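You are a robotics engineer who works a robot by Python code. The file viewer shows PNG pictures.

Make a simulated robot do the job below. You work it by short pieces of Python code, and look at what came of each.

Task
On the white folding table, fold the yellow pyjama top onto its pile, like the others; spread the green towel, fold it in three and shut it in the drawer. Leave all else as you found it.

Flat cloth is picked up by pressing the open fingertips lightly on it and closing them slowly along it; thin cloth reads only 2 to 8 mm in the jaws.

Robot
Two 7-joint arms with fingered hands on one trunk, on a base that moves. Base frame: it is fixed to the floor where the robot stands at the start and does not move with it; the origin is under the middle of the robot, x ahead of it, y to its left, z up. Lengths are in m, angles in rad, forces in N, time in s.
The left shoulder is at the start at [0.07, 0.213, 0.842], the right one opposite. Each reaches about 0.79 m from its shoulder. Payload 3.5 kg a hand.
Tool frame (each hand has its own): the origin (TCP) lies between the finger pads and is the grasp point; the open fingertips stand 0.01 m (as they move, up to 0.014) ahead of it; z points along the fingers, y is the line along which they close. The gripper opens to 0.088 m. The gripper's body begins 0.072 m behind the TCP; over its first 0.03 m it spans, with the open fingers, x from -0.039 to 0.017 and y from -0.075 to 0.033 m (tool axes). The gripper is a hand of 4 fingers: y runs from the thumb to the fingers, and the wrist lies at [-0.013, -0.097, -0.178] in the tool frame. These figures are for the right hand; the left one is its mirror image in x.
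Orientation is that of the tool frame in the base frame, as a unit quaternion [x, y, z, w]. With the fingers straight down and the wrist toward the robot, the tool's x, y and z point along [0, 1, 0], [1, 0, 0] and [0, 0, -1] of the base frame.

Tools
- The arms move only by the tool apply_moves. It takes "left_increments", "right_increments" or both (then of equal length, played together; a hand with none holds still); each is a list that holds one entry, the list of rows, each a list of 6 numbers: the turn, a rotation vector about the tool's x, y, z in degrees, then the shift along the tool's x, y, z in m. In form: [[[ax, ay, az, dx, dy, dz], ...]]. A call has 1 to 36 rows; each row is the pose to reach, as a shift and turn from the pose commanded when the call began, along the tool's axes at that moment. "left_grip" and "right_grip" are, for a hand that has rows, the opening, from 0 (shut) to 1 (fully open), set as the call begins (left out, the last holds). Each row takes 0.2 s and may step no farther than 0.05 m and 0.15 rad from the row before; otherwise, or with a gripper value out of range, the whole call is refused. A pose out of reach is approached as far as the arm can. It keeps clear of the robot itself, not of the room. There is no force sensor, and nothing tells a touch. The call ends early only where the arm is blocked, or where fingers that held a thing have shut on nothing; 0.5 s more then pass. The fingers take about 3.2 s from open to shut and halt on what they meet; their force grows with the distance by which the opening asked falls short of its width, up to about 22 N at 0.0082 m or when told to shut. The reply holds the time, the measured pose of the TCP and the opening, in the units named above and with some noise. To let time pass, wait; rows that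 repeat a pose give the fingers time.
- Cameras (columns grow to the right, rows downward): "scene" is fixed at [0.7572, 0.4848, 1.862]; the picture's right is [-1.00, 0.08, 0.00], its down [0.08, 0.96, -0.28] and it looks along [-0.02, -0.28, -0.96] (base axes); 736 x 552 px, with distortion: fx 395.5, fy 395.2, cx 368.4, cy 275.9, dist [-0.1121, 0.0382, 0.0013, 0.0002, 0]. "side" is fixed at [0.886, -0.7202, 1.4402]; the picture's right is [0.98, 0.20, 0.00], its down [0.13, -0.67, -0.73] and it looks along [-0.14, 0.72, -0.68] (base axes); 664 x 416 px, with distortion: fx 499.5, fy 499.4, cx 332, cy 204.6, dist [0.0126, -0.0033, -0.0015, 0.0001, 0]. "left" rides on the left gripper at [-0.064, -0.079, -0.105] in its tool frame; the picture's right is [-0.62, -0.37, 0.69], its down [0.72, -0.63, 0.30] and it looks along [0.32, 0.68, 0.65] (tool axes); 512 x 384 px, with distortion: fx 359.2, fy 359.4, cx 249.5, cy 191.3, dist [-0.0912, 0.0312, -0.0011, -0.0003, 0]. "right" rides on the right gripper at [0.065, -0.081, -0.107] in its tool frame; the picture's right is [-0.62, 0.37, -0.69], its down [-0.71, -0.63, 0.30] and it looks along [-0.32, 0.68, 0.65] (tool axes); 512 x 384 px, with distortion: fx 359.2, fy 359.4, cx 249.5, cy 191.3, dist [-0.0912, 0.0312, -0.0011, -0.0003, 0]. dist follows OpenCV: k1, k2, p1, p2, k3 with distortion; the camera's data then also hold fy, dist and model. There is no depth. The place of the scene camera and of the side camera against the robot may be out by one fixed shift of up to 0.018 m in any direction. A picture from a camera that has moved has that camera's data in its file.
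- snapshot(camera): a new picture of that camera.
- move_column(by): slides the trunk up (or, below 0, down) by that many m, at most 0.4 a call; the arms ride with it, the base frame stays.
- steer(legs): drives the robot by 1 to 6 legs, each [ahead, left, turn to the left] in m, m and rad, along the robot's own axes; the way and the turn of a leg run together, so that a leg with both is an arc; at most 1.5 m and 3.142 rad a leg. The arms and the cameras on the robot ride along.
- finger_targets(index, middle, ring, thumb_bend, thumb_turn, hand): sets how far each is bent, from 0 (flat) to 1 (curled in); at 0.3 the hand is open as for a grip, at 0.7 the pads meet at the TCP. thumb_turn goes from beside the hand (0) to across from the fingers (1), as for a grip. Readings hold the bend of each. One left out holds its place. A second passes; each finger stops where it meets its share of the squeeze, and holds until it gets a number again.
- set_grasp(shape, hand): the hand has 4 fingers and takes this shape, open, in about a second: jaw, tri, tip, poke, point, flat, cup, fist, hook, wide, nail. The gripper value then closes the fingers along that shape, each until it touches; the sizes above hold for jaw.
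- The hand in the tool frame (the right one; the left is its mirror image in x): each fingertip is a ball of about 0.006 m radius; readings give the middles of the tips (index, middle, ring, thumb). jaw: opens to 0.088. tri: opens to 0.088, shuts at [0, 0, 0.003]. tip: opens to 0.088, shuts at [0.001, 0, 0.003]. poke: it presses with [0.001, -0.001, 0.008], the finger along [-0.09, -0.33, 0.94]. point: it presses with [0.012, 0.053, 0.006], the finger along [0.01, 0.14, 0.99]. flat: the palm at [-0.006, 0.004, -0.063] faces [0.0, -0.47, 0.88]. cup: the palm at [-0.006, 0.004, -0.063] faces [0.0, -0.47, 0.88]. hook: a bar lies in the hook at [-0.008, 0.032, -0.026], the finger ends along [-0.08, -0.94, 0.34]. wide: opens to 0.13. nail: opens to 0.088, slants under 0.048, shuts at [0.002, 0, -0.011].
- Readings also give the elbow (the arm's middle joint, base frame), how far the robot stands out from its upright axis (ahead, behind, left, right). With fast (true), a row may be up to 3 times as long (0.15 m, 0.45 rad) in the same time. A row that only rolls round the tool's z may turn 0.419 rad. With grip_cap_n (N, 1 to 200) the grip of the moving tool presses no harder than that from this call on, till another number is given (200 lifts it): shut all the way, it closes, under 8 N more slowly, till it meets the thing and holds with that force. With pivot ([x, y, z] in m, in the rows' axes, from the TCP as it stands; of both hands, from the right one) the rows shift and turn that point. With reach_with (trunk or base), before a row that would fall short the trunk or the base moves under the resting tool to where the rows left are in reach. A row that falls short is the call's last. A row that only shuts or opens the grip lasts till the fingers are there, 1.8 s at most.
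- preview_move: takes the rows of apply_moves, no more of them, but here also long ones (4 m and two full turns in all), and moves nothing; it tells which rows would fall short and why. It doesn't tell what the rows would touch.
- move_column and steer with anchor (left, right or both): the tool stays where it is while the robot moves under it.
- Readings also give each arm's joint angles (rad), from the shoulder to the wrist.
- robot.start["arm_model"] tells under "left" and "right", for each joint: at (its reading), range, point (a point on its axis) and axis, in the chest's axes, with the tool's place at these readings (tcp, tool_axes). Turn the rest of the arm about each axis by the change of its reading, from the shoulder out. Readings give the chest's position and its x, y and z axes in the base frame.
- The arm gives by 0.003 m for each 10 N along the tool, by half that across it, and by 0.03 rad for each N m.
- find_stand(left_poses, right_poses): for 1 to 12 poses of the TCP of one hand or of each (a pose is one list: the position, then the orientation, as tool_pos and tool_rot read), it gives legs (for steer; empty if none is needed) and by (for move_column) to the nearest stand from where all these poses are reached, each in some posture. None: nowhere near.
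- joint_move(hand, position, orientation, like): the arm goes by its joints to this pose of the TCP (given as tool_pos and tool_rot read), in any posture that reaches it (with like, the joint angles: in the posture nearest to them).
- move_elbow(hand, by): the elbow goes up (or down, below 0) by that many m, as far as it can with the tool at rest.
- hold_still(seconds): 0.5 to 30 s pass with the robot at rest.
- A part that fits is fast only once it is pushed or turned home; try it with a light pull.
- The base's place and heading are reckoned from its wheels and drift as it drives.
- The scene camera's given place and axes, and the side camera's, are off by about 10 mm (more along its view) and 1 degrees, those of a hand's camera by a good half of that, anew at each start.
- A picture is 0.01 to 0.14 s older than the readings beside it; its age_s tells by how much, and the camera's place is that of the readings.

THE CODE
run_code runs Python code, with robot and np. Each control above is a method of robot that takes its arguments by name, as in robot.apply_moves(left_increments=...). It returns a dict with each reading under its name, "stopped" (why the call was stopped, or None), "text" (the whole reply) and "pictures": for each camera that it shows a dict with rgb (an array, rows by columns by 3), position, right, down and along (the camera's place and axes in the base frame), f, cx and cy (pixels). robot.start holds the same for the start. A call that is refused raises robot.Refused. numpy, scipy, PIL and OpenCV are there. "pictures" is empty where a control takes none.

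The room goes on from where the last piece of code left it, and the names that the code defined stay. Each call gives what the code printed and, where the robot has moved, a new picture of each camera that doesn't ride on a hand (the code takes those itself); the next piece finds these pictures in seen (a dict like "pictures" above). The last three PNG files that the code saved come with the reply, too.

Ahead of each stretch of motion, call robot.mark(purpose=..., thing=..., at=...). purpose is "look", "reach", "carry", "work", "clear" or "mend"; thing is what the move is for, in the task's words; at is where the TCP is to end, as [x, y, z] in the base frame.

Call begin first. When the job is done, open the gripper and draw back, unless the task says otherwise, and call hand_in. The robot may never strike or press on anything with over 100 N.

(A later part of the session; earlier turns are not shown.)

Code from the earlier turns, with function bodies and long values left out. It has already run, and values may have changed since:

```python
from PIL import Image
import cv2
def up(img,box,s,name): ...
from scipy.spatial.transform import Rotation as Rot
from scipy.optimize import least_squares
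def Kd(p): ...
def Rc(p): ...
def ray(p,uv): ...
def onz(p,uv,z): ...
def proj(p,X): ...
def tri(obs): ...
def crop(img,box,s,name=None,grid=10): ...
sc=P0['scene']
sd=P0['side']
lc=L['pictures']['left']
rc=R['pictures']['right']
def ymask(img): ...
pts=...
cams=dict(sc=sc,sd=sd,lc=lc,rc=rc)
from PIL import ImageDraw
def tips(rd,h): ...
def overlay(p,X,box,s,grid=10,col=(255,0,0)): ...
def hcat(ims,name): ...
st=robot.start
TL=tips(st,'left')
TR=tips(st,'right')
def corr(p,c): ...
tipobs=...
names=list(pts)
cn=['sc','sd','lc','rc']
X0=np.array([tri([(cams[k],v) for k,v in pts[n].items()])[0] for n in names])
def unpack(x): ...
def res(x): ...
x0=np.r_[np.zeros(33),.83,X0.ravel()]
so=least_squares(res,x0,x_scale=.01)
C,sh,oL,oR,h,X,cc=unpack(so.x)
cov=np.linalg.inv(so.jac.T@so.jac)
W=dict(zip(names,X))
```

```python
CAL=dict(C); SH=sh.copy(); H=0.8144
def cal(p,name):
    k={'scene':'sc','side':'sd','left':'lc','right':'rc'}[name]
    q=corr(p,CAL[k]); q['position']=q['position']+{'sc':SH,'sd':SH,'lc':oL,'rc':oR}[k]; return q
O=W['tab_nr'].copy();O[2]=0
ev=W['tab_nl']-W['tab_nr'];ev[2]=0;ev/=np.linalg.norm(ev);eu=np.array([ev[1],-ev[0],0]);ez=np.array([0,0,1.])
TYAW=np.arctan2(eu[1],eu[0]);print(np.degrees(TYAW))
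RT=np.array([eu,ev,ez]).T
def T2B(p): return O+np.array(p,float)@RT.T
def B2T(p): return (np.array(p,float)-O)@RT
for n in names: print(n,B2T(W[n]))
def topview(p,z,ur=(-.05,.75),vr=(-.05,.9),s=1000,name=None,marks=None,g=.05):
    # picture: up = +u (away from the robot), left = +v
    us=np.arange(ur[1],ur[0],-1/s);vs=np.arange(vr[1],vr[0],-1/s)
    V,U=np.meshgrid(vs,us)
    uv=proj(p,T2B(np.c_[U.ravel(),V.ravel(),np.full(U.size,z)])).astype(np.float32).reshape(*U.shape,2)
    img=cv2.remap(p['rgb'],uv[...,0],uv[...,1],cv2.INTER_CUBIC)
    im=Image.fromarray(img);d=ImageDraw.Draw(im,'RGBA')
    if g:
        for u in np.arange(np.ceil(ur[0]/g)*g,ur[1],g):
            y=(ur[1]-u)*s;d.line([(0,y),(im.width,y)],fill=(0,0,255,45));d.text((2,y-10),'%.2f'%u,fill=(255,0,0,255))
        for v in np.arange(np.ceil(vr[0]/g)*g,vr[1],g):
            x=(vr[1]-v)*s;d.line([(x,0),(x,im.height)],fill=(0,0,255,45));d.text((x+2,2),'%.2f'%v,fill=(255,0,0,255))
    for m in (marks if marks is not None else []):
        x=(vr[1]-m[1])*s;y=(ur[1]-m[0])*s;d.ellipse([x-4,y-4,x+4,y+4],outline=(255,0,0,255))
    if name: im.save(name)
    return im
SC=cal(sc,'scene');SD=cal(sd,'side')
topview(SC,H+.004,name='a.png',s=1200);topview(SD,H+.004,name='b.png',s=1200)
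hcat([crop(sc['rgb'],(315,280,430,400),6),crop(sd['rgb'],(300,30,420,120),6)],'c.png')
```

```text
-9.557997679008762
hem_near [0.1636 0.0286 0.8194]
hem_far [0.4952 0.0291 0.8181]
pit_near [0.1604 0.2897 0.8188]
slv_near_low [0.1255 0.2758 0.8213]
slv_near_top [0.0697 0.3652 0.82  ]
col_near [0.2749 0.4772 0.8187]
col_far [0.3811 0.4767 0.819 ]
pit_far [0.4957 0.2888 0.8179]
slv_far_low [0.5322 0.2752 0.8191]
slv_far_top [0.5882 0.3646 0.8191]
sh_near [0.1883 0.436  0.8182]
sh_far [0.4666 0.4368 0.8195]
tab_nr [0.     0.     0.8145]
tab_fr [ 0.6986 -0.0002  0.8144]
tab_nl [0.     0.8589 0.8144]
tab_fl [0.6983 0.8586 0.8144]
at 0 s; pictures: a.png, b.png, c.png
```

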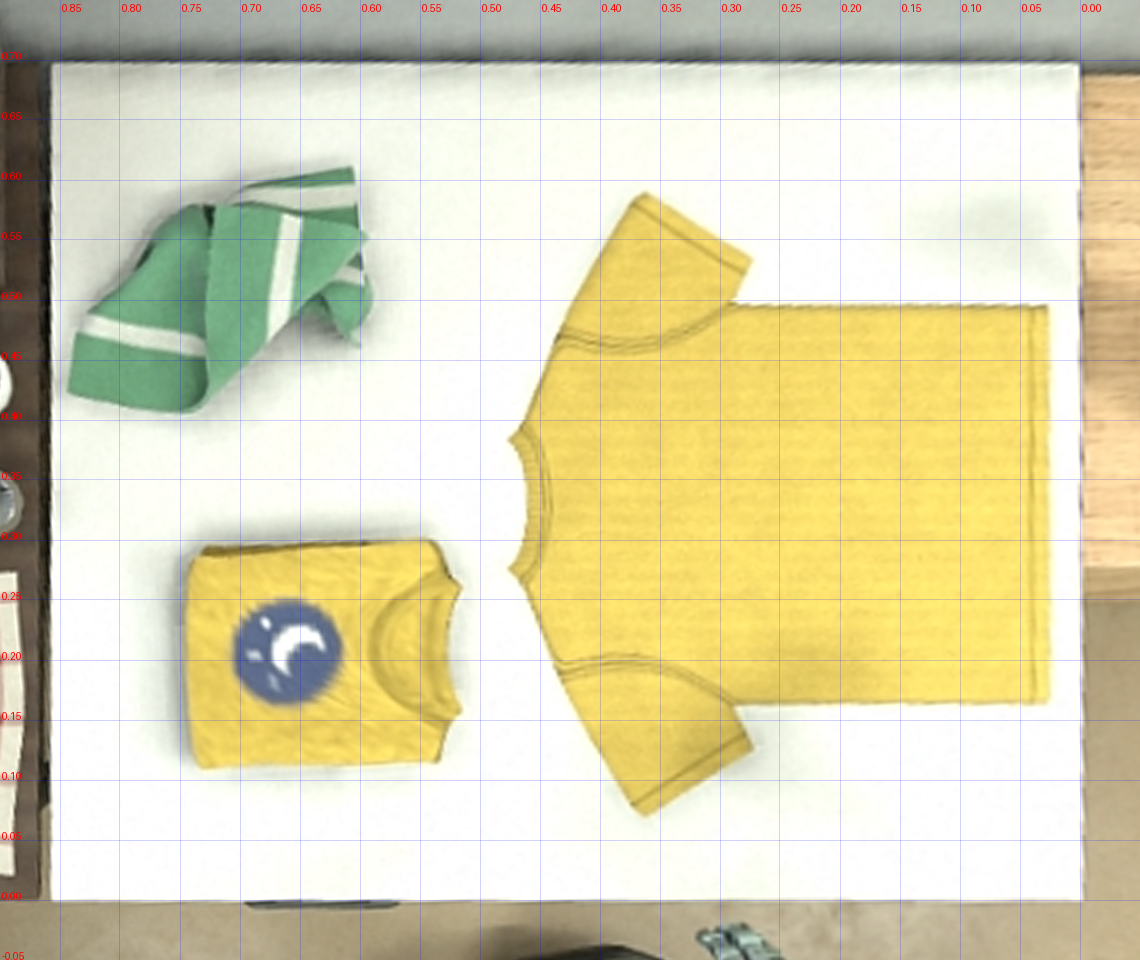

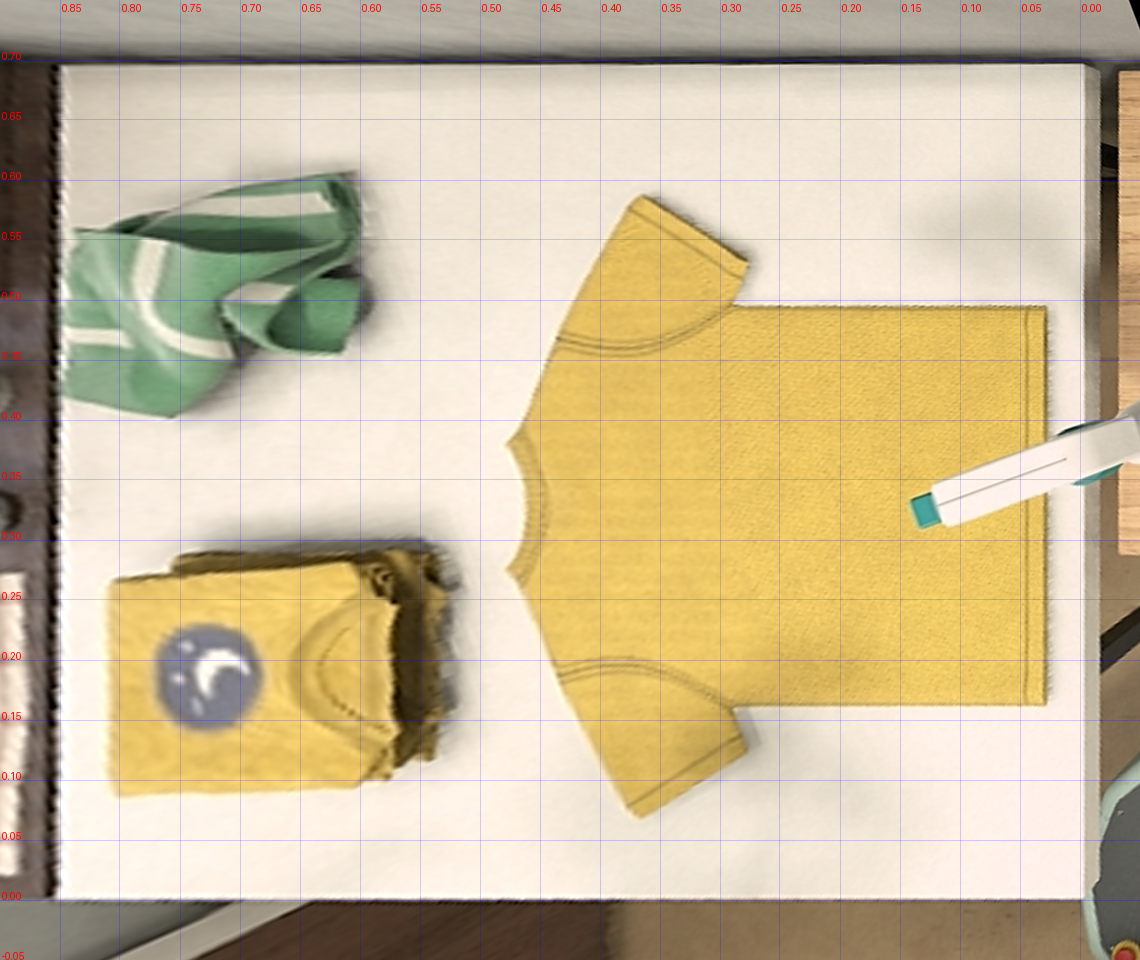

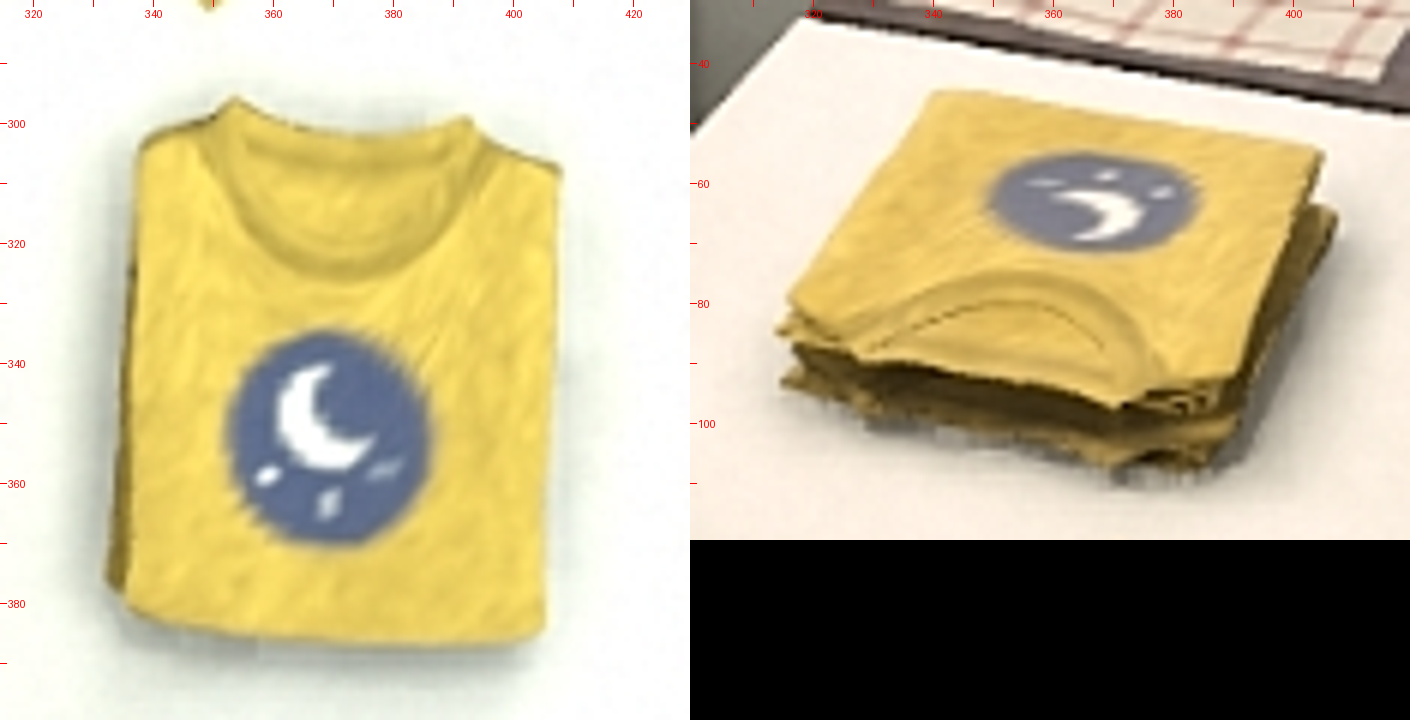

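```python
def circ(r,z,n=36): 
    a=np.linspace(0,2*np.pi,n,endpoint=False);return np.c_[r*np.cos(a),r*np.sin(a),np.full(n,z)]
Xs=np.r_[circ(.26,.2),[[0,0,z] for z in np.arange(.2,1.01,.1)],[[.07,.213,.842],[.07,-.213,.842]]]
overlay(SC,Xs,(440,60,736,340),4,20).save('a.png')
overlay(SD,Xs,(0,0,280,416),3,20).save('b.png')
for n,(a,b) in dict(moon=((369.3,363.5),(369,58.5)),c1=((335.5,380),(404.5,55)),c2=((405,384.5),(340,45)),s1=((408,307.5),(316.5,79)),s2=((338,304),(391,92)),col=((354,296),(370.5,96.5)),col2=((392,299),(328.5,89))).items():
    Xp,r=tri([(SC,a),(SD,b)]);print(n,B2T(Xp),r)
print('leg',B2T(onz(SD,[(232,277)],.7)),B2T(onz(SD,[(232,277)],.6)),B2T(onz(SD,[(247,358)],0.3)),B2T(onz(SD,[(247,358)],0.1)))
print('robot',B2T([0,0,0]))
```

```text
moon [0.2031 0.69   0.8513] [0.0009, 0.0009]
c1 [0.2814 0.7369 0.8524] [0.0014, 0.0014]
c2 [0.1118 0.7331 0.8521] [0.0013, 0.0013]
s1 [0.1195 0.5433 0.8553] [0.0017, 0.0017]
s2 [0.2969 0.5487 0.8545] [0.0007, 0.0007]
col [0.258  0.5231 0.8493] [0.0002, 0.0002]
col2 [0.1593 0.5223 0.8484] [0.0004, 0.0004]
leg [[0.141  0.0643 0.7   ]] [[0.089  0.1307 0.6   ]] [[0.0934 0.116  0.3   ]] [[0.0178 0.211  0.1   ]]
robot [-0.4658  0.1431  0.    ]
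at 0 s; pictures: a.png, b.png
```

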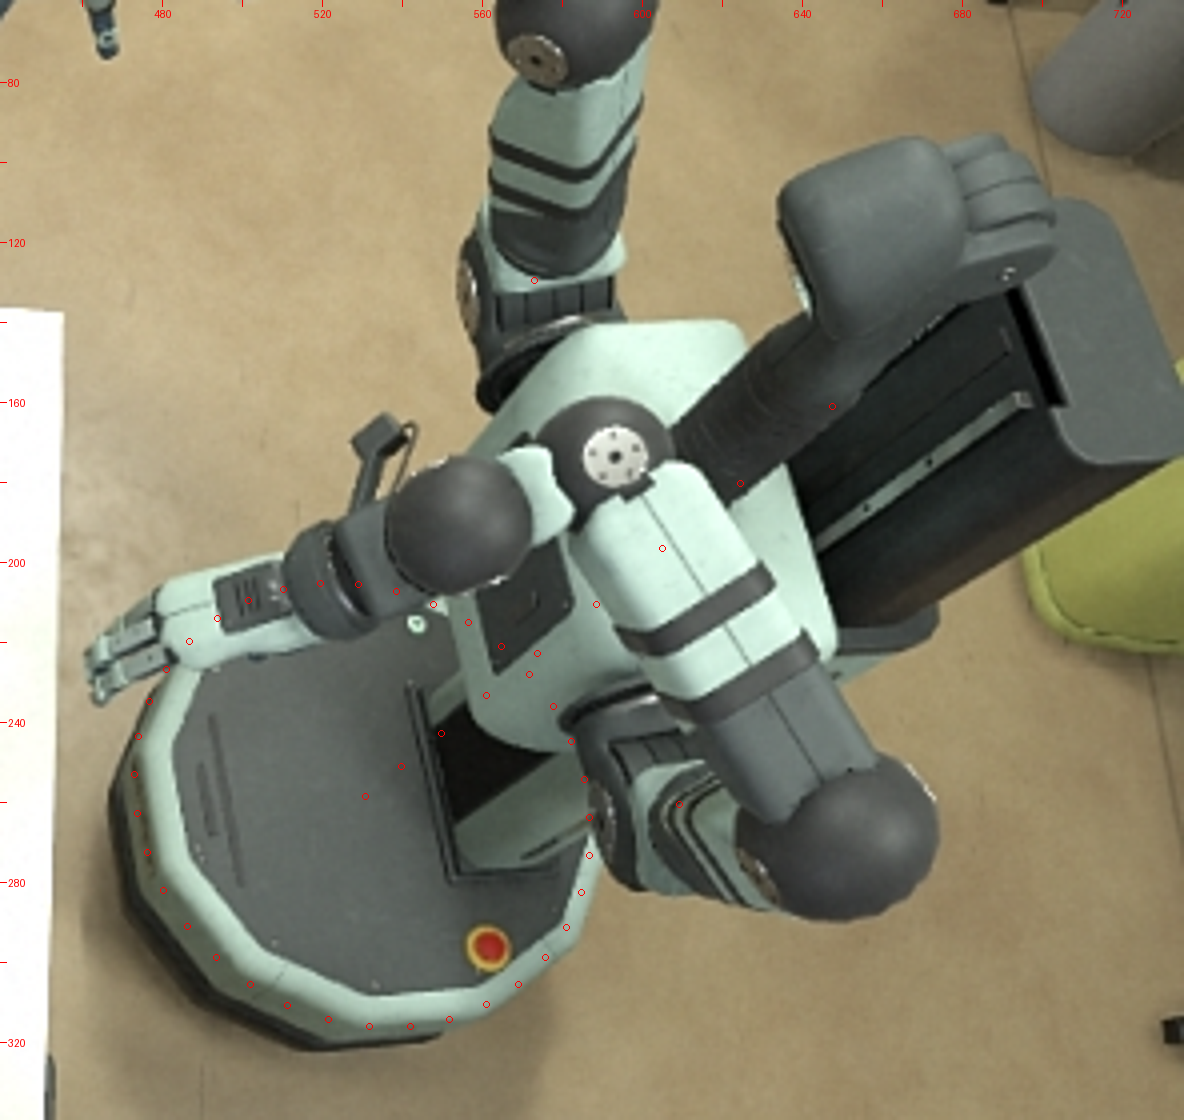

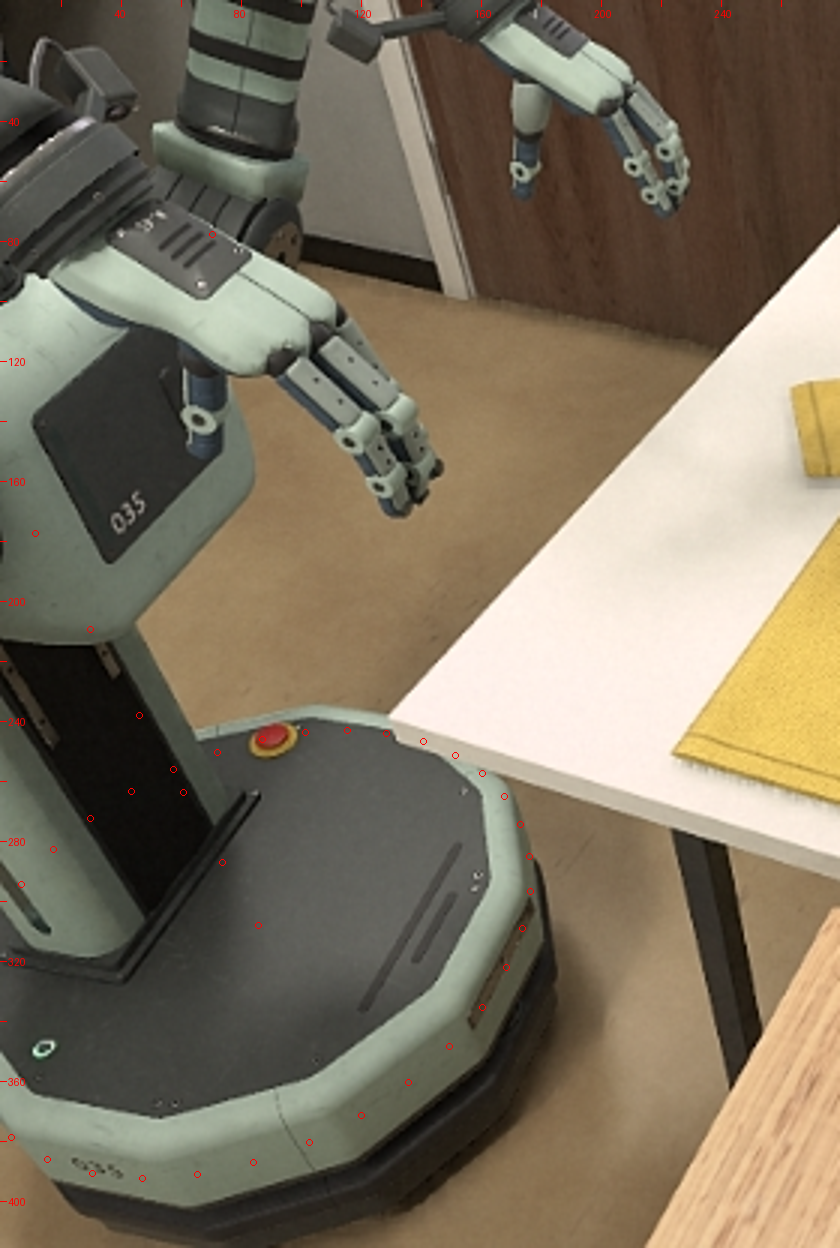

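```python
AM=robot.start['arm_model']
def rotm(a,t):
    K=np.array([[0,-a[2],a[1]],[a[2],0,-a[0]],[-a[1],a[0],0]]);return np.eye(3)+np.sin(t)*K+(1-np.cos(t))*K@K
AMD={}
for hd in('left','right'):
    m=AM[hd];ax=np.array(m['axis']);ax/=np.linalg.norm(ax,axis=1)[:,None]
    AMD[hd]=dict(at=np.array(m['at']),rng=np.array(m['range']),pt=np.array(m['point']),ax=ax,tcp=np.array(m['tcp']),R=Rot.from_matrix(np.array(m['tool_axes']).T).as_matrix())
def fk(hd,q,jac=False):
    m=AMD[hd];Rm=np.eye(3);t=np.zeros(3);ps=[];axs=[]
    for i in range(7):
        ps.append(Rm@m['pt'][i]+t);axs.append(Rm@m['ax'][i])
        Ri=rotm(m['ax'][i],q[i]-m['at'][i]);ti=m['pt'][i]-Ri@m['pt'][i]
        t=Rm@ti+t;Rm=Rm@Ri
    p=Rm@m['tcp']+t;Rt=Rm@m['R'];ps=np.array(ps);axs=np.array(axs)
    if jac: return p,Rt,ps,np.r_[np.cross(axs,p-ps).T,axs.T]
    return p,Rt,ps
def ik(hd,p,Rt,q0,it=60,mid=0.0):
    m=AMD[hd];q=np.array(q0,float);lo=m['rng'][:,0]+.03;hi=m['rng'][:,1]-.03
    for k in range(it):
        pp,RR,ps,J=fk(hd,q,True)
        e=np.r_[p-pp,Rot.from_matrix(Rt@RR.T).as_rotvec()*.3];J=J.copy();J[3:]*=.3
        if np.linalg.norm(e)<2e-4 and (mid==0 or k>15):break
        free=np.ones(7,bool)
        for _ in range(3):
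            Jf=J*free;Jp=Jf.T@np.linalg.inv(Jf@Jf.T+2e-4*np.eye(6));dq=Jp@e
            if mid:
                z=(q-(lo+hi)/2)/((hi-lo)/2);dq=dq+(np.eye(7)-Jp@Jf)@(-mid*z**3*free)
            bad=((q<=lo+1e-6)&(dq<0))|((q>=hi-1e-6)&(dq>0))
            if not bad.any():break
            free&=~bad
        n=np.abs(dq).max()
        if n>.3:dq*=.3/n
        q=np.clip(q+dq,lo,hi)
    pp,RR,ps=fk(hd,q)
    return q,np.linalg.norm(p-pp),np.linalg.norm(Rot.from_matrix(Rt@RR.T).as_rotvec()),ps
RD=np.array([[0,1,0],[1,0,0],[0,0,-1.]]).T
def ori(yaw=0,pitch=0,roll=0):
    # table frame; yaw about up (deg), then pitch about tool x, roll about tool y
    return Rot.from_euler('z',yaw,degrees=True).as_matrix()@RD@Rot.from_euler('y',roll,degrees=True).as_matrix()@Rot.from_euler('x',pitch,degrees=True).as_matrix()
for hd in AMD:
    p,Rt,ps=fk(hd,AMD[hd]['at']);print(hd,p,ps[3],np.linalg.norm(ps[3]-ps[1]),np.linalg.norm(ps[5]-ps[3]),(ps[5]-p)@Rt,(ps[6]-p)@Rt)
rng=np.random.default_rng(0)
def best(hd,pT,RTt,stand,n=8):
    p=np.array(pT)-np.array(stand);out=[]
    m=AMD[hd]
    for s in range(n):
        q0=m['at'] if s==0 else rng.uniform(m['rng'][:,0],m['rng'][:,1])
        q,e,er,ps=ik(hd,p,RTt,q0,mid=.15)
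        mg=np.min(np.minimum(q-m['rng'][:,0],m['rng'][:,1]-q))
        out.append((e+.2*er,mg,q,ps[3]+stand))
    ok=[o for o in out if o[0]<.002]
    return max(ok,key=lambda o:o[1]) if ok else min(out,key=lambda o:o[0])
for zc in(.85,.95,1.05,1.15,1.25):
    print('chest',zc)
    for hd,pT,yaw in(('left',(.56,.32,H+.005),0),('right',(.49,.06,H+.005),0),('left',(.1,.32,H+.005),0),('right',(.17,.06,H+.005),0),('left',(.1,.32,H+.005),-90),('right',(.17,.06,H+.005),90)):
        b=best(hd,pT,ori(yaw),(-.18,.2,zc));print('  ',hd,pT,yaw,'err %.3f mg %.2f'%b[:2],np.round(b[2],2),np.round(b[3],2))
```

```text
left [0.4408 0.1262 0.1179] [0.1638 0.3054 0.2653] 0.2965474666895672 0.24781392212706693 [ 0.0127 -0.0969 -0.1778] [ 0.0126 -0.0638 -0.1339]
right [ 0.4883 -0.2689  0.2008] [ 0.1755 -0.2162  0.2767] 0.29649652611792937 0.2484972836873675 [-0.0126 -0.0969 -0.1778] [-0.0126 -0.0637 -0.1338]
chest 0.85
   left (0.56, 0.32, 0.8194) 0 err 0.007 mg 0.12 [ 1.89 -0.14 -0.05  0.15 -0.   -1.09  0.15] [0.17 0.37 0.92]
   right (0.49, 0.06, 0.8194) 0 err 0.000 mg 0.51 [ 2.28  0.1   0.68  0.99  0.8  -0.5  -0.51] [ 0.13 -0.03  1.03]
   left (0.1, 0.32, 0.8194) 0 err 0.041 mg 0.03 [ 2.71  0.57  1.65  2.48  1.44 -0.58  0.39] [-0.    0.55  1.09]
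   right (0.17, 0.06, 0.8194) 0 err 0.000 mg 0.03 [ 2.67  0.69  1.43  2.48  1.38 -0.33  0.23] [ 0.   -0.18  1.07]
   left (0.1, 0.32, 0.8194) -90 err 0.000 mg 0.13 [ 2.46  1.1   1.45  2.39  0.87 -0.8  -1.29] [-0.01  0.66  0.97]
   right (0.17, 0.06, 0.8194) 90 err 0.000 mg 0.35 [ 2.62  0.97  1.04  2.13  0.77 -0.85 -1.55] [-0.01 -0.24  1.01]
chest 0.95
   left (0.56, 0.32, 0.8194) 0 err 0.000 mg 0.27 [ 1.91 -0.13  0.15  0.52  0.25 -0.73 -0.08] [0.17 0.37 1.02]
   right (0.49, 0.06, 0.8194) 0 err 0.000 mg 0.31 [ 2.29 -0.09  0.1   1.25  0.1  -0.39  0.06] [0.13 0.02 1.12]
   left (0.1, 0.32, 0.8194) 0 err 0.095 mg 0.03 [ 2.39  0.35  1.5   2.48  1.44 -0.24  0.54] [0.08 0.49 1.16]
   right (0.17, 0.06, 0.8194) 0 err 0.044 mg 0.03 [ 2.3   0.6   1.39  2.48  1.44 -0.01  0.3 ] [ 0.09 -0.16  1.12]
   left (0.1, 0.32, 0.8194) -90 err 0.015 mg 0.03 [ 2.02  1.13  1.56  2.48  0.95 -0.51 -1.48] [0.02 0.67 1.02]
   right (0.17, 0.06, 0.8194) 90 err 0.000 mg 0.25 [-0.77  2.1  -2.13  2.26  0.74 -0.57 -1.67] [ 0.02 -0.25  1.06]
chest 1.05
   left (0.56, 0.32, 0.8194) 0 err 0.000 mg 0.27 [ 1.73 -0.13  0.2   0.5   0.28 -0.56 -0.14] [0.18 0.37 1.07]
   right (0.49, 0.06, 0.8194) 0 err 0.000 mg 0.50 [ 1.7   0.35  1.31  1.08  0.96  0.23 -0.84] [ 0.17 -0.09  1.08]
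   left (0.1, 0.32, 0.8194) 0 err 0.099 mg 0.03 [2.05 0.06 1.17 2.48 1.44 0.29 0.84] [0.16 0.4  1.18]
   right (0.17, 0.06, 0.8194) 0 err 0.045 mg 0.03 [1.96 0.49 1.19 2.48 1.44 0.47 0.42] [ 0.14 -0.13  1.15]
   left (0.1, 0.32, 0.8194) -90 err 0.014 mg 0.03 [ 1.66  1.14  1.47  2.48  0.9  -0.16 -1.74] [0.04 0.67 1.06]
   right (0.17, 0.06, 0.8194) 90 err 0.000 mg 0.26 [ 2.42 -0.07 -0.36  2.25 -0.95 -0.27 -1.58] [ 0.1  -0.    1.25]
chest 1.15
   left (0.56, 0.32, 0.8194) 0 err 0.009 mg 0.09 [ 1.37 -0.14 -0.15  0.12  0.01 -0.61  0.21] [0.17 0.38 1.06]
   right (0.49, 0.06, 0.8194) 0 err 0.000 mg 0.61 [ 1.68  0.21  0.81  1.04  0.58  0.09 -0.57] [ 0.18 -0.05  1.16]
   left (0.1, 0.32, 0.8194) 0 err 0.040 mg 0.03 [ 1.53  0.11  0.24  2.48 -1.44  1.72 -1.68] [0.18 0.44 1.11]
   right (0.17, 0.06, 0.8194) 0 err 0.000 mg 0.04 [1.97 0.02 0.57 2.47 1.01 0.92 0.73] [ 0.17 -0.    1.24]
   left (0.1, 0.32, 0.8194) -90 err 0.000 mg 0.14 [ 2.08 -0.   -0.24  2.37 -0.86  0.11 -1.88] [0.16 0.42 1.27]
   right (0.17, 0.06, 0.8194) 90 err 0.000 mg 0.40 [ 2.08  0.01 -0.28  2.11 -0.88 -0.08 -1.7 ] [ 0.16 -0.02  1.27]
chest 1.25
   left (0.56, 0.32, 0.8194) 0 err 0.044 mg 0.03 [ 1.18 -0.13 -0.22  0.06  0.01 -0.47  0.25] [0.15 0.38 1.11]
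   right (0.49, 0.06, 0.8194) 0 err 0.000 mg 0.60 [ 1.19  0.2   1.5   0.64  0.57  0.34 -1.28] [ 0.16 -0.04  1.14]
   left (0.1, 0.32, 0.8194) 0 err 0.000 mg 0.22 [ 1.35  0.25  0.25  2.3  -0.98  1.55 -1.33] [0.16 0.48 1.16]
   right (0.17, 0.06, 0.8194) 0 err 0.000 mg 0.34 [ 1.66 -0.04  0.38  2.18  0.78  1.07  0.53] [0.18 0.01 1.25]
   left (0.1, 0.32, 0.8194) -90 err 0.000 mg 0.40 [ 1.43  0.88  0.78  2.12  0.23  0.13 -2.25] [0.09 0.63 1.2 ]
   right (0.17, 0.06, 0.8194) 90 err 0.000 mg 0.61 [ 1.53  0.8   0.74  1.9   0.22 -0.11 -2.2 ] [ 0.11 -0.21  1.22]
at 0 s; pictures: none, as the robot has not moved
```

```python
for n,(a,b) in dict(nozzle=((318,49),(338,233)),top=((313,23),(338,326))).items():
    Xp,r=tri([(SC,a),(SD,b)]);print(n,B2T(Xp),r)
for y in(-.06,-.08,-.1):
    v=ray(SD,[(36,187)])[0];t=(y-SD['position'][1])/v[1];print('plate corner',SD['position']+v*t)
    v=ray(SD,[(25,213)])[0];t=(y-SD['position'][1])/v[1];print('chest bottom',SD['position']+v*t)
S=dict(robot.start)
ODO=dict(R=np.eye(3),t=np.zeros(3))   # true = R@told + t  (base frame)
def told2T(p,Rm=None):
    q=B2T(ODO['R']@np.array(p)+ODO['t'])
    return q if Rm is None else (q,RT.T@ODO['R']@Rm)
def T2told(p,Rm=None):
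    q=ODO['R'].T@(T2B(p)-ODO['t'])
    return q if Rm is None else (q,ODO['R'].T@RT@Rm)
def meas(h): return np.array(S[h+'_tool_pos']),Rot.from_quat(S[h+'_tool_rot']).as_matrix()
def tool(h): return told2T(*meas(h))
CMD={}
def sync(hs=('left','right')):
    for h in hs: CMD[h]=meas(h)
sync()
def cmdT(h): return told2T(*CMD[h])
def upd(r):
    for k,v in r.items():
        if k!='pictures': S[k]=v
    return r
def show(hs=('left','right')):
    print('t',S['t'],'stopped',S['stopped'])
    for h in hs:
        p,Rm=tool(h);c,Rc_=cmdT(h)
        print(h,'at',p,'dev mm',np.round((p-c)*1000,1),'rot dev',np.round(np.degrees(Rot.from_matrix(Rm@Rc_.T).as_rotvec()),1),'open',S[h+'_opening'],'bend',S[h+'_bend'])
        print('    tips',np.array(S[h+'_fingertips']).tolist(),'q',S[h+'_joint angles'],'elbow',told2T(S[h+'_elbow']))
def rows(h,poses):
    p0,R0=CMD[h];out=[]
    for p,Rm in poses:
        p,Rm=T2told(p,Rm)
        out.append([float(x) for x in np.r_[np.degrees(Rot.from_matrix(R0.T@Rm).as_rotvec()),R0.T@(p-p0)]])
    return out
def go(left=None,right=None,lg=None,rg=None,quiet=False,**kw):
    n=max(len(left or []),len(right or []));P={}
    for h,ps in(('left',left),('right',right)):
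        if ps: P[h]=list(ps)+[ps[-1]]*(n-len(ps))
    for i in range(0,n,36):
        a=dict(kw)
        for h,g in(('left',lg),('right',rg)):
            if h in P:
                a[h+'_increments']=[rows(h,P[h][i:i+36])]
                if g is not None and i==0:a[h+'_grip']=float(g)
        r=upd(robot.apply_moves(**a))
        for h in P: CMD[h]=T2told(*P[h][i:i+36][-1])
        if r['stopped']:
            print('STOPPED',r['text']);sync(P.keys());break
    if not quiet: show(P.keys())
    return r
def prev(left=None,right=None):
    a={}
    for h,ps in(('left',left),('right',right)):
        if ps:
            if len(ps)>36: ps=[ps[int(round(i))] for i in np.linspace(0,len(ps)-1,36)]
            a[h+'_increments']=[rows(h,ps)]
    r=robot.preview_move(**a);print(r['text'][:900]);return r
from scipy.spatial.transform import Slerp
from scipy.interpolate import PchipInterpolator
def path(wps,n=None,step=.03,astep=.11,ease=True):
    # smooth path through poses (first = start, not returned)
    ps=np.array([w[0] for w in wps],float);Rs=Rot.from_matrix(np.array([w[1] for w in wps]))
    d=np.maximum(np.linalg.norm(np.diff(ps,axis=0),axis=1)/step,(Rs[:-1].inv()*Rs[1:]).magnitude()/astep)+1e-6
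    s=np.r_[0,np.cumsum(d)]
    if n is None:n=int(np.ceil(s[-1]*(1.25 if ease else 1)))
    n=max(n,1);x=np.arange(1,n+1)/n
    if ease:
        xx=np.linspace(0,1,201);vel=np.minimum(1,np.minimum(xx,1-xx)/.22+.2);cum=np.r_[0,np.cumsum((vel[1:]+vel[:-1])/2)];x=np.interp(x,xx,cum/cum[-1])
    x=np.clip(x*s[-1],0,s[-1])
    pp=PchipInterpolator(s,ps)(x);RR=Slerp(s,Rs)(x).as_matrix()
    return list(zip(pp,RR))
def path2(wl,wr,**kw):
    n=max(len(path(wl,**kw)),len(path(wr,**kw)));return path(wl,n=n,**kw),path(wr,n=n,**kw)
def standT():
    x,y,a=S['robot x, y, heading'];p,Rm=told2T([x,y,0],Rot.from_euler('z',a).as_matrix());return p[0],p[1],np.arctan2(Rm[1,0],Rm[0,0])
def legto(u,v,a=0.):
    u0,v0,a0=standT();d=np.array([u-u0,v-v0]);da=a-a0
    c,s=np.cos(a0),np.sin(a0);d=np.array([c*d[0]+s*d[1],-s*d[0]+c*d[1]])
    if abs(da)>1e-4:
        A=np.array([[np.sin(da),-(1-np.cos(da))],[1-np.cos(da),np.sin(da)]])/da;d=np.linalg.solve(A,d)
    return [float(d[0]),float(d[1]),float(da)]
def mark(purpose,thing,at): robot.mark(purpose=purpose,thing=thing,at=[float(x) for x in T2told(at)])
def simpath(h,poses,stand,q0=None,every=3,yaw=0):
    q=np.array(S[h+'_joint angles']) if q0 is None else q0;m=AMD[h];Rz=Rot.from_euler('z',yaw,degrees=True).as_matrix()
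    for i,(p,Rm) in enumerate(poses):
        q,e,er,ps=ik(h,Rz.T@(np.array(p)-stand),Rz.T@Rm,q,it=25,mid=.05)
        if i%every==0 or e>.002 or i==len(poses)-1:print(h,i,np.round(p,3),'e %.3f %.2f'%(e,er),np.round(q,2),'elb',np.round(Rz@ps[3]+stand,2))
    return q
print(standT(),legto(-.18,.21))
stand=np.array([-.18,.21,1.05])
for h,a,b in(('left',(.545,.36),(.30,.36)),('right',(.47,.06),(.385,.06))):
    p0=AMD[h]['tcp']+stand
    w=path([(p0,AMD[h]['R']),(np.r_[a,H+.06],ori()),(np.r_[a,H+.01],ori())])+path([(np.r_[a,H+.01],ori()),(np.r_[(a[0]+b[0])/2,a[1],H+.09],ori(0,-10)),(np.r_[b,H+.03],ori(0,-25))])
    simpath(h,w,stand)
print(ori(0,-25)[:,2])
```

```text
nozzle [ 0.401  -0.079   1.0524] [0.0018, 0.0018]
top [ 0.4337 -0.1806  1.0434] [0.0024, 0.0024]
plate corner [ 0.1217 -0.06    0.7425]
chest bottom [ 0.0555 -0.06    0.6549]
plate corner [ 0.1447 -0.08    0.7633]
chest bottom [ 0.0805 -0.08    0.6784]
plate corner [ 0.1677 -0.1     0.7842]
chest bottom [ 0.1055 -0.1     0.7019]
(np.float64(-0.46407551296393124), np.float64(0.14265845239425218), np.float64(0.16781852939667902)) [0.28905907660913605, 0.04334686062990428, -0.16781852939667902]
left 0 [0.272 0.337 1.164] e 0.000 0.00 [ 2.86  0.38  1.05  1.64  1.28 -0.57 -0.38] elb [-0.02  0.51  1.32]
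left 3 [0.345 0.343 1.132] e 0.000 0.00 [ 2.74  0.29  0.87  1.49  1.08 -0.54 -0.42] elb [0.02 0.49 1.31]
left 6 [0.426 0.35  1.081] e 0.000 0.00 [ 2.52  0.2   0.75  1.25  0.92 -0.51 -0.47] elb [0.08 0.46 1.28]
left 9 [0.487 0.355 1.023] e 0.000 0.00 [ 2.3   0.12  0.67  1.01  0.8  -0.51 -0.51] elb [0.12 0.44 1.23]
left 12 [0.527 0.358 0.959] e 0.000 0.00 [ 2.1   0.05  0.59  0.81  0.68 -0.51 -0.51] elb [0.16 0.42 1.18]
left 15 [0.544 0.36  0.891] e 0.000 0.00 [ 1.94  0.03  0.55  0.72  0.59 -0.46 -0.48] elb [0.17 0.42 1.13]
left 18 [0.545 0.36  0.833] e 0.000 0.00 [ 1.83  0.04  0.55  0.72  0.53 -0.36 -0.46] elb [0.18 0.42 1.1 ]
left 21 [0.519 0.36  0.855] e 0.000 0.00 [ 1.98  0.16  0.64  1.04  0.59 -0.17 -0.45] elb [0.17 0.45 1.15]
left 24 [0.45 0.36 0.9 ] e 0.000 0.00 [ 2.21  0.37  0.76  1.58  0.71  0.14 -0.36] elb [0.13 0.51 1.2 ]
left 27 [0.379 0.36  0.897] e 0.000 0.00 [ 2.28  0.51  0.82  2.02  0.83  0.51 -0.18] elb [0.1  0.55 1.21]
left 30 [0.31  0.36  0.854] e 0.000 0.00 [2.22 0.38 0.72 2.35 1.03 0.96 0.29] elb [0.12 0.51 1.2 ]
left 31 [0.3   0.36  0.844] e 0.000 0.00 [2.21 0.26 0.66 2.38 1.09 1.02 0.5 ] elb [0.13 0.48 1.21]
right 0 [ 0.314 -0.054  1.244] e 0.000 0.00 [ 2.87 -0.08 -0.71  1.06 -1.22 -0.95  0.71] elb [-0.01  0.    1.33]
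right 3 [ 0.356 -0.024  1.193] e 0.000 0.00 [ 2.83 -0.17 -0.6   1.24 -0.93 -0.84  0.53] elb [0.   0.03 1.32]
right 6 [0.402 0.01  1.123] e 0.000 0.00 [ 2.73 -0.23 -0.46  1.34 -0.67 -0.69  0.42] elb [0.03 0.05 1.31]
right 9 [0.437 0.035 1.05 ] e 0.000 0.00 [ 2.62 -0.21 -0.27  1.39 -0.39 -0.57  0.31] elb [0.06 0.05 1.29]
right 12 [0.459 0.052 0.973] e 0.000 0.00 [ 2.48 -0.13 -0.04  1.4  -0.08 -0.43  0.15] elb [0.09 0.03 1.26]
right 15 [0.47  0.06  0.895] e 0.000 0.00 [ 2.3  -0.01  0.2   1.39  0.2  -0.26 -0.03] elb [0.13 0.01 1.23]
right 18 [0.47  0.06  0.833] e 0.000 0.00 [ 2.13  0.11  0.39  1.37  0.38 -0.11 -0.18] elb [ 0.15 -0.02  1.19]
right 21 [0.452 0.06  0.881] e 0.000 0.00 [ 2.24  0.24  0.56  1.55  0.55  0.03 -0.26] elb [ 0.13 -0.06  1.21]
right 24 [0.41  0.06  0.892] e 0.000 0.00 [ 2.29  0.42  0.69  1.91  0.67  0.47 -0.21] elb [ 0.11 -0.11  1.22]
right 26 [0.385 0.06  0.844] e 0.000 0.00 [ 2.13  0.47  0.7   2.06  0.65  0.88 -0.21] elb [ 0.13 -0.12  1.18]
[ 0.4226  0.     -0.9063]
at 0 s; pictures: none, as the robot has not moved
```

```python
mark('reach','yellow pyjama top',(.26,.335,1.165))
r=upd(robot.move_column(by=0.21));print(r['stopped'],r['chest position'])
r=upd(robot.steer(legs=[legto(-.18,.21)]));print(r['text']);sync();print(standT());show()
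LOG=[]
def snap(names=('scene','side','left','right')):
    out={}
    for n in names: out[n]=robot.snapshot(camera=n)['pictures'][n]
    LOG.append((dict(S),out,{k:v.copy() for k,v in ODO.items()}));return out
def calc(p,n):
    q=cal(p,n)
    if n in('left','right'):
        q['position']=ODO['R']@q['position']+ODO['t']
        for k in('right','down','along'):q[k]=ODO['R']@q[k]
    return q
Pn=snap()
hcat([Image.fromarray(Pn['left']['rgb']),Image.fromarray(Pn['right']['rgb'])],'a.png')
```

```text
None [0.003, -0.0005, 1.0522]
t: 9.8
left_tool_pos: [0.719, 0.0725, 1.1677]
left_tool_rot: [0.761, 0.649, -0.003, -0.003]
left_opening: 0.0876
left_shape: jaw
left_bend: [0.3, 0.3, 0.3, 0.3, 0.97]
left_fingertips: [[-0.0056, 0.0488, 0.0022], [0.0079, 0.0499, 0.0029], [0.0232, 0.049, -0.0004], [0.0002, -0.0495, 0.0012]]
left_joint angles: [2.834, 0.405, 1.143, 1.648, 1.375, -0.553, -0.396]
left_elbow: [0.473, 0.2951, 1.3169]
right_tool_pos: [0.7022, -0.3253, 1.2505]
right_tool_rot: [0.764, 0.645, -0.004, -0.005]
right_opening: 0.0876
right_shape: jaw
right_bend: [0.3, 0.3, 0.3, 0.3, 0.97]
right_fingertips: [[0.0049, 0.0491, 0.002], [-0.0084, 0.0494, 0.0033], [-0.0233, 0.05, -0.0001], [-0.0001, -0.0494, 0.0008]]
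right_joint angles: [2.838, -0.054, -0.771, 0.963, -1.365, -0.932, 0.833]
right_elbow: [0.399, -0.2221, 1.328]
trunk travel left (down, up): [-0.616, 0.224]
robot x, y, heading: [0.2565, 0.0191, -0.163]
stands out: [0.56, 0.26, 0.38, 0.39]
chest position: [0.2613, 0.02, 1.0523]
chest axes: [[0.9867, -0.1623, -0.0024], [0.1623, 0.9867, 0.0002], [0.0023, -0.0006, 1.0]]
stopped in leg 1: the robot was blocked (the scanner: something stands in the base's way); the commanded pose is now the measured one
(np.float64(-0.2160017365506603), np.float64(0.20450868647673937), np.float64(0.0038185293966790193))
t 9.8 stopped stopped in leg 1: the robot was blocked (the scanner: something stands in the base's way); the commanded pose is now the measured one
left at [0.2312 0.334  1.1677] dev mm [0. 0. 0.] rot dev [0. 0. 0.] open 0.0876 bend [0.3, 0.3, 0.3, 0.3, 0.97]
    tips [[-0.0056, 0.0488, 0.0022], [0.0079, 0.0499, 0.0029], [0.0232, 0.049, -0.0004], [0.0002, -0.0495, 0.0012]] q [2.834, 0.405, 1.143, 1.648, 1.375, -0.553, -0.396] elbow [-0.0483  0.5126  1.3169]
right at [ 0.2807 -0.0611  1.2505] dev mm [0. 0. 0.] rot dev [0. 0. 0.] open 0.0876 bend [0.3, 0.3, 0.3, 0.3, 0.97]
    tips [[0.0049, 0.0491, 0.002], [-0.0084, 0.0494, 0.0033], [-0.0233, 0.05, -0.0001], [-0.0001, -0.0494, 0.0008]] q [2.838, -0.054, -0.771, 0.963, -1.365, -0.932, 0.833] elbow [-0.0354 -0.0097  1.328 ]
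at 10 s; pictures: scene, side, a.png
```

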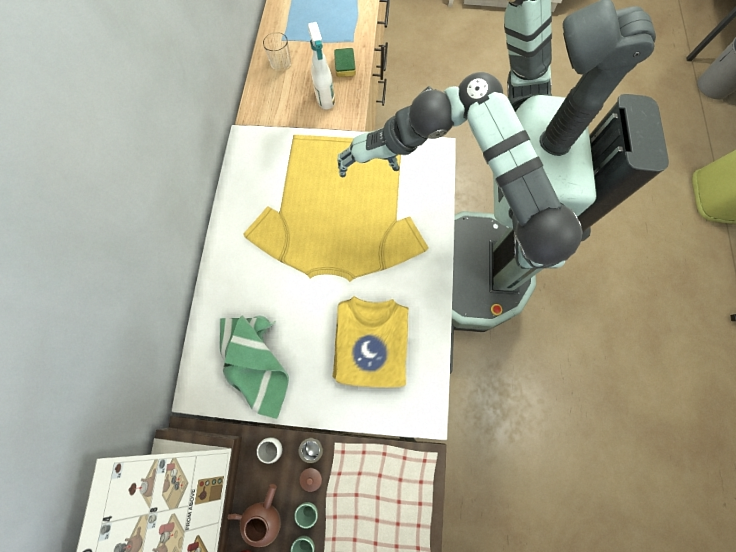

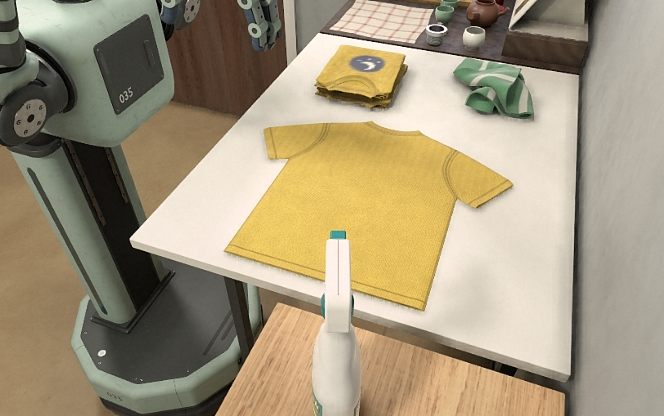

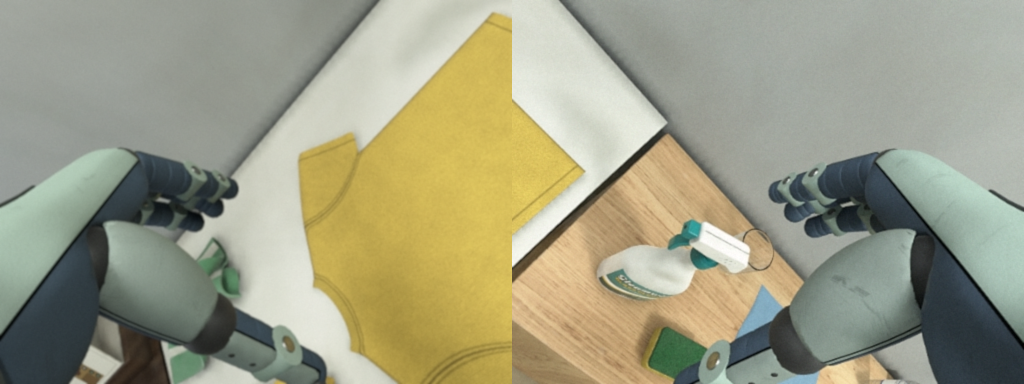

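```python
l2=calc(Pn['left'],'left');r2=calc(Pn['right'],'right')
XW=np.array([W[n] for n in names])
overlay(l2,XW,(260,0,512,384),3,20).save('a.png');overlay(r2,XW,(0,80,200,240),4,20).save('b.png')
print(dict(zip(names,np.round(proj(l2,XW),1).tolist())));print(dict(zip(names,np.round(proj(r2,XW),1).tolist())))
crop(seen['side']['rgb'],(60,230,330,416),4,'c.png',20)
wl=path([cmdT('left'),((.545,.36,H+.06),ori()),((.545,.36,H+.01),ori())]);prev(left=wl)
```

```text
{'hem_near': [995.1, 130.5], 'hem_far': [494.8, 10.3], 'pit_near': [557.5, 349.0], 'slv_near_low': [609.5, 377.1], 'slv_near_top': [580.1, 499.6], 'col_near': [353.1, 351.7], 'col_far': [314.7, 287.2], 'pit_far': [361.5, 151.1], 'slv_far_low': [354.0, 131.7], 'slv_far_top': [300.8, 153.3], 'sh_near': [420.3, 400.1], 'sh_far': [305.7, 229.1], 'tab_nr': [18327.4, 1830.5], 'tab_fr': [411.2, -36.8], 'tab_nl': [252.2, 762.1], 'tab_fl': [147.1, 278.1]}
{'hem_near': [-159.8, 370.5], 'hem_far': [73.5, 170.5], 'pit_near': [-927.3, 171.1], 'slv_near_low': [-1333.5, 251.4], 'slv_near_top': [-12172.7, 69.0], 'col_near': [-1302.3, -333.9], 'col_far': [-474.1, -150.7], 'pit_far': [-64.0, 34.8], 'slv_far_low': [-32.3, 33.7], 'slv_far_top': [-47.9, -27.7], 'sh_near': [-2814.2, -433.3], 'sh_far': [-212.2, -71.4], 'tab_nr': [-758.2, 867.6], 'tab_fr': [155.4, 121.4], 'tab_nl': [60190621.7, 19264523.8], 'tab_fl': [-674.8, -776.9]}
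left hand would fall short: row 20, 21 (row 20: the arm is stretched; short by 0.015 m and 0.0 rad; the last pose is in reach with the trunk moved by -0.05 m; with reach_with the robot looks for a place from which the rows are in reach)
left fingertips at the last pose, as now bent (base frame): [[1.08, 0.034, 0.823], [1.083, 0.047, 0.822], [1.085, 0.061, 0.825], [0.983, 0.055, 0.824]]
at 10 s; pictures: scene, side, a.png, b.png, c.png
```

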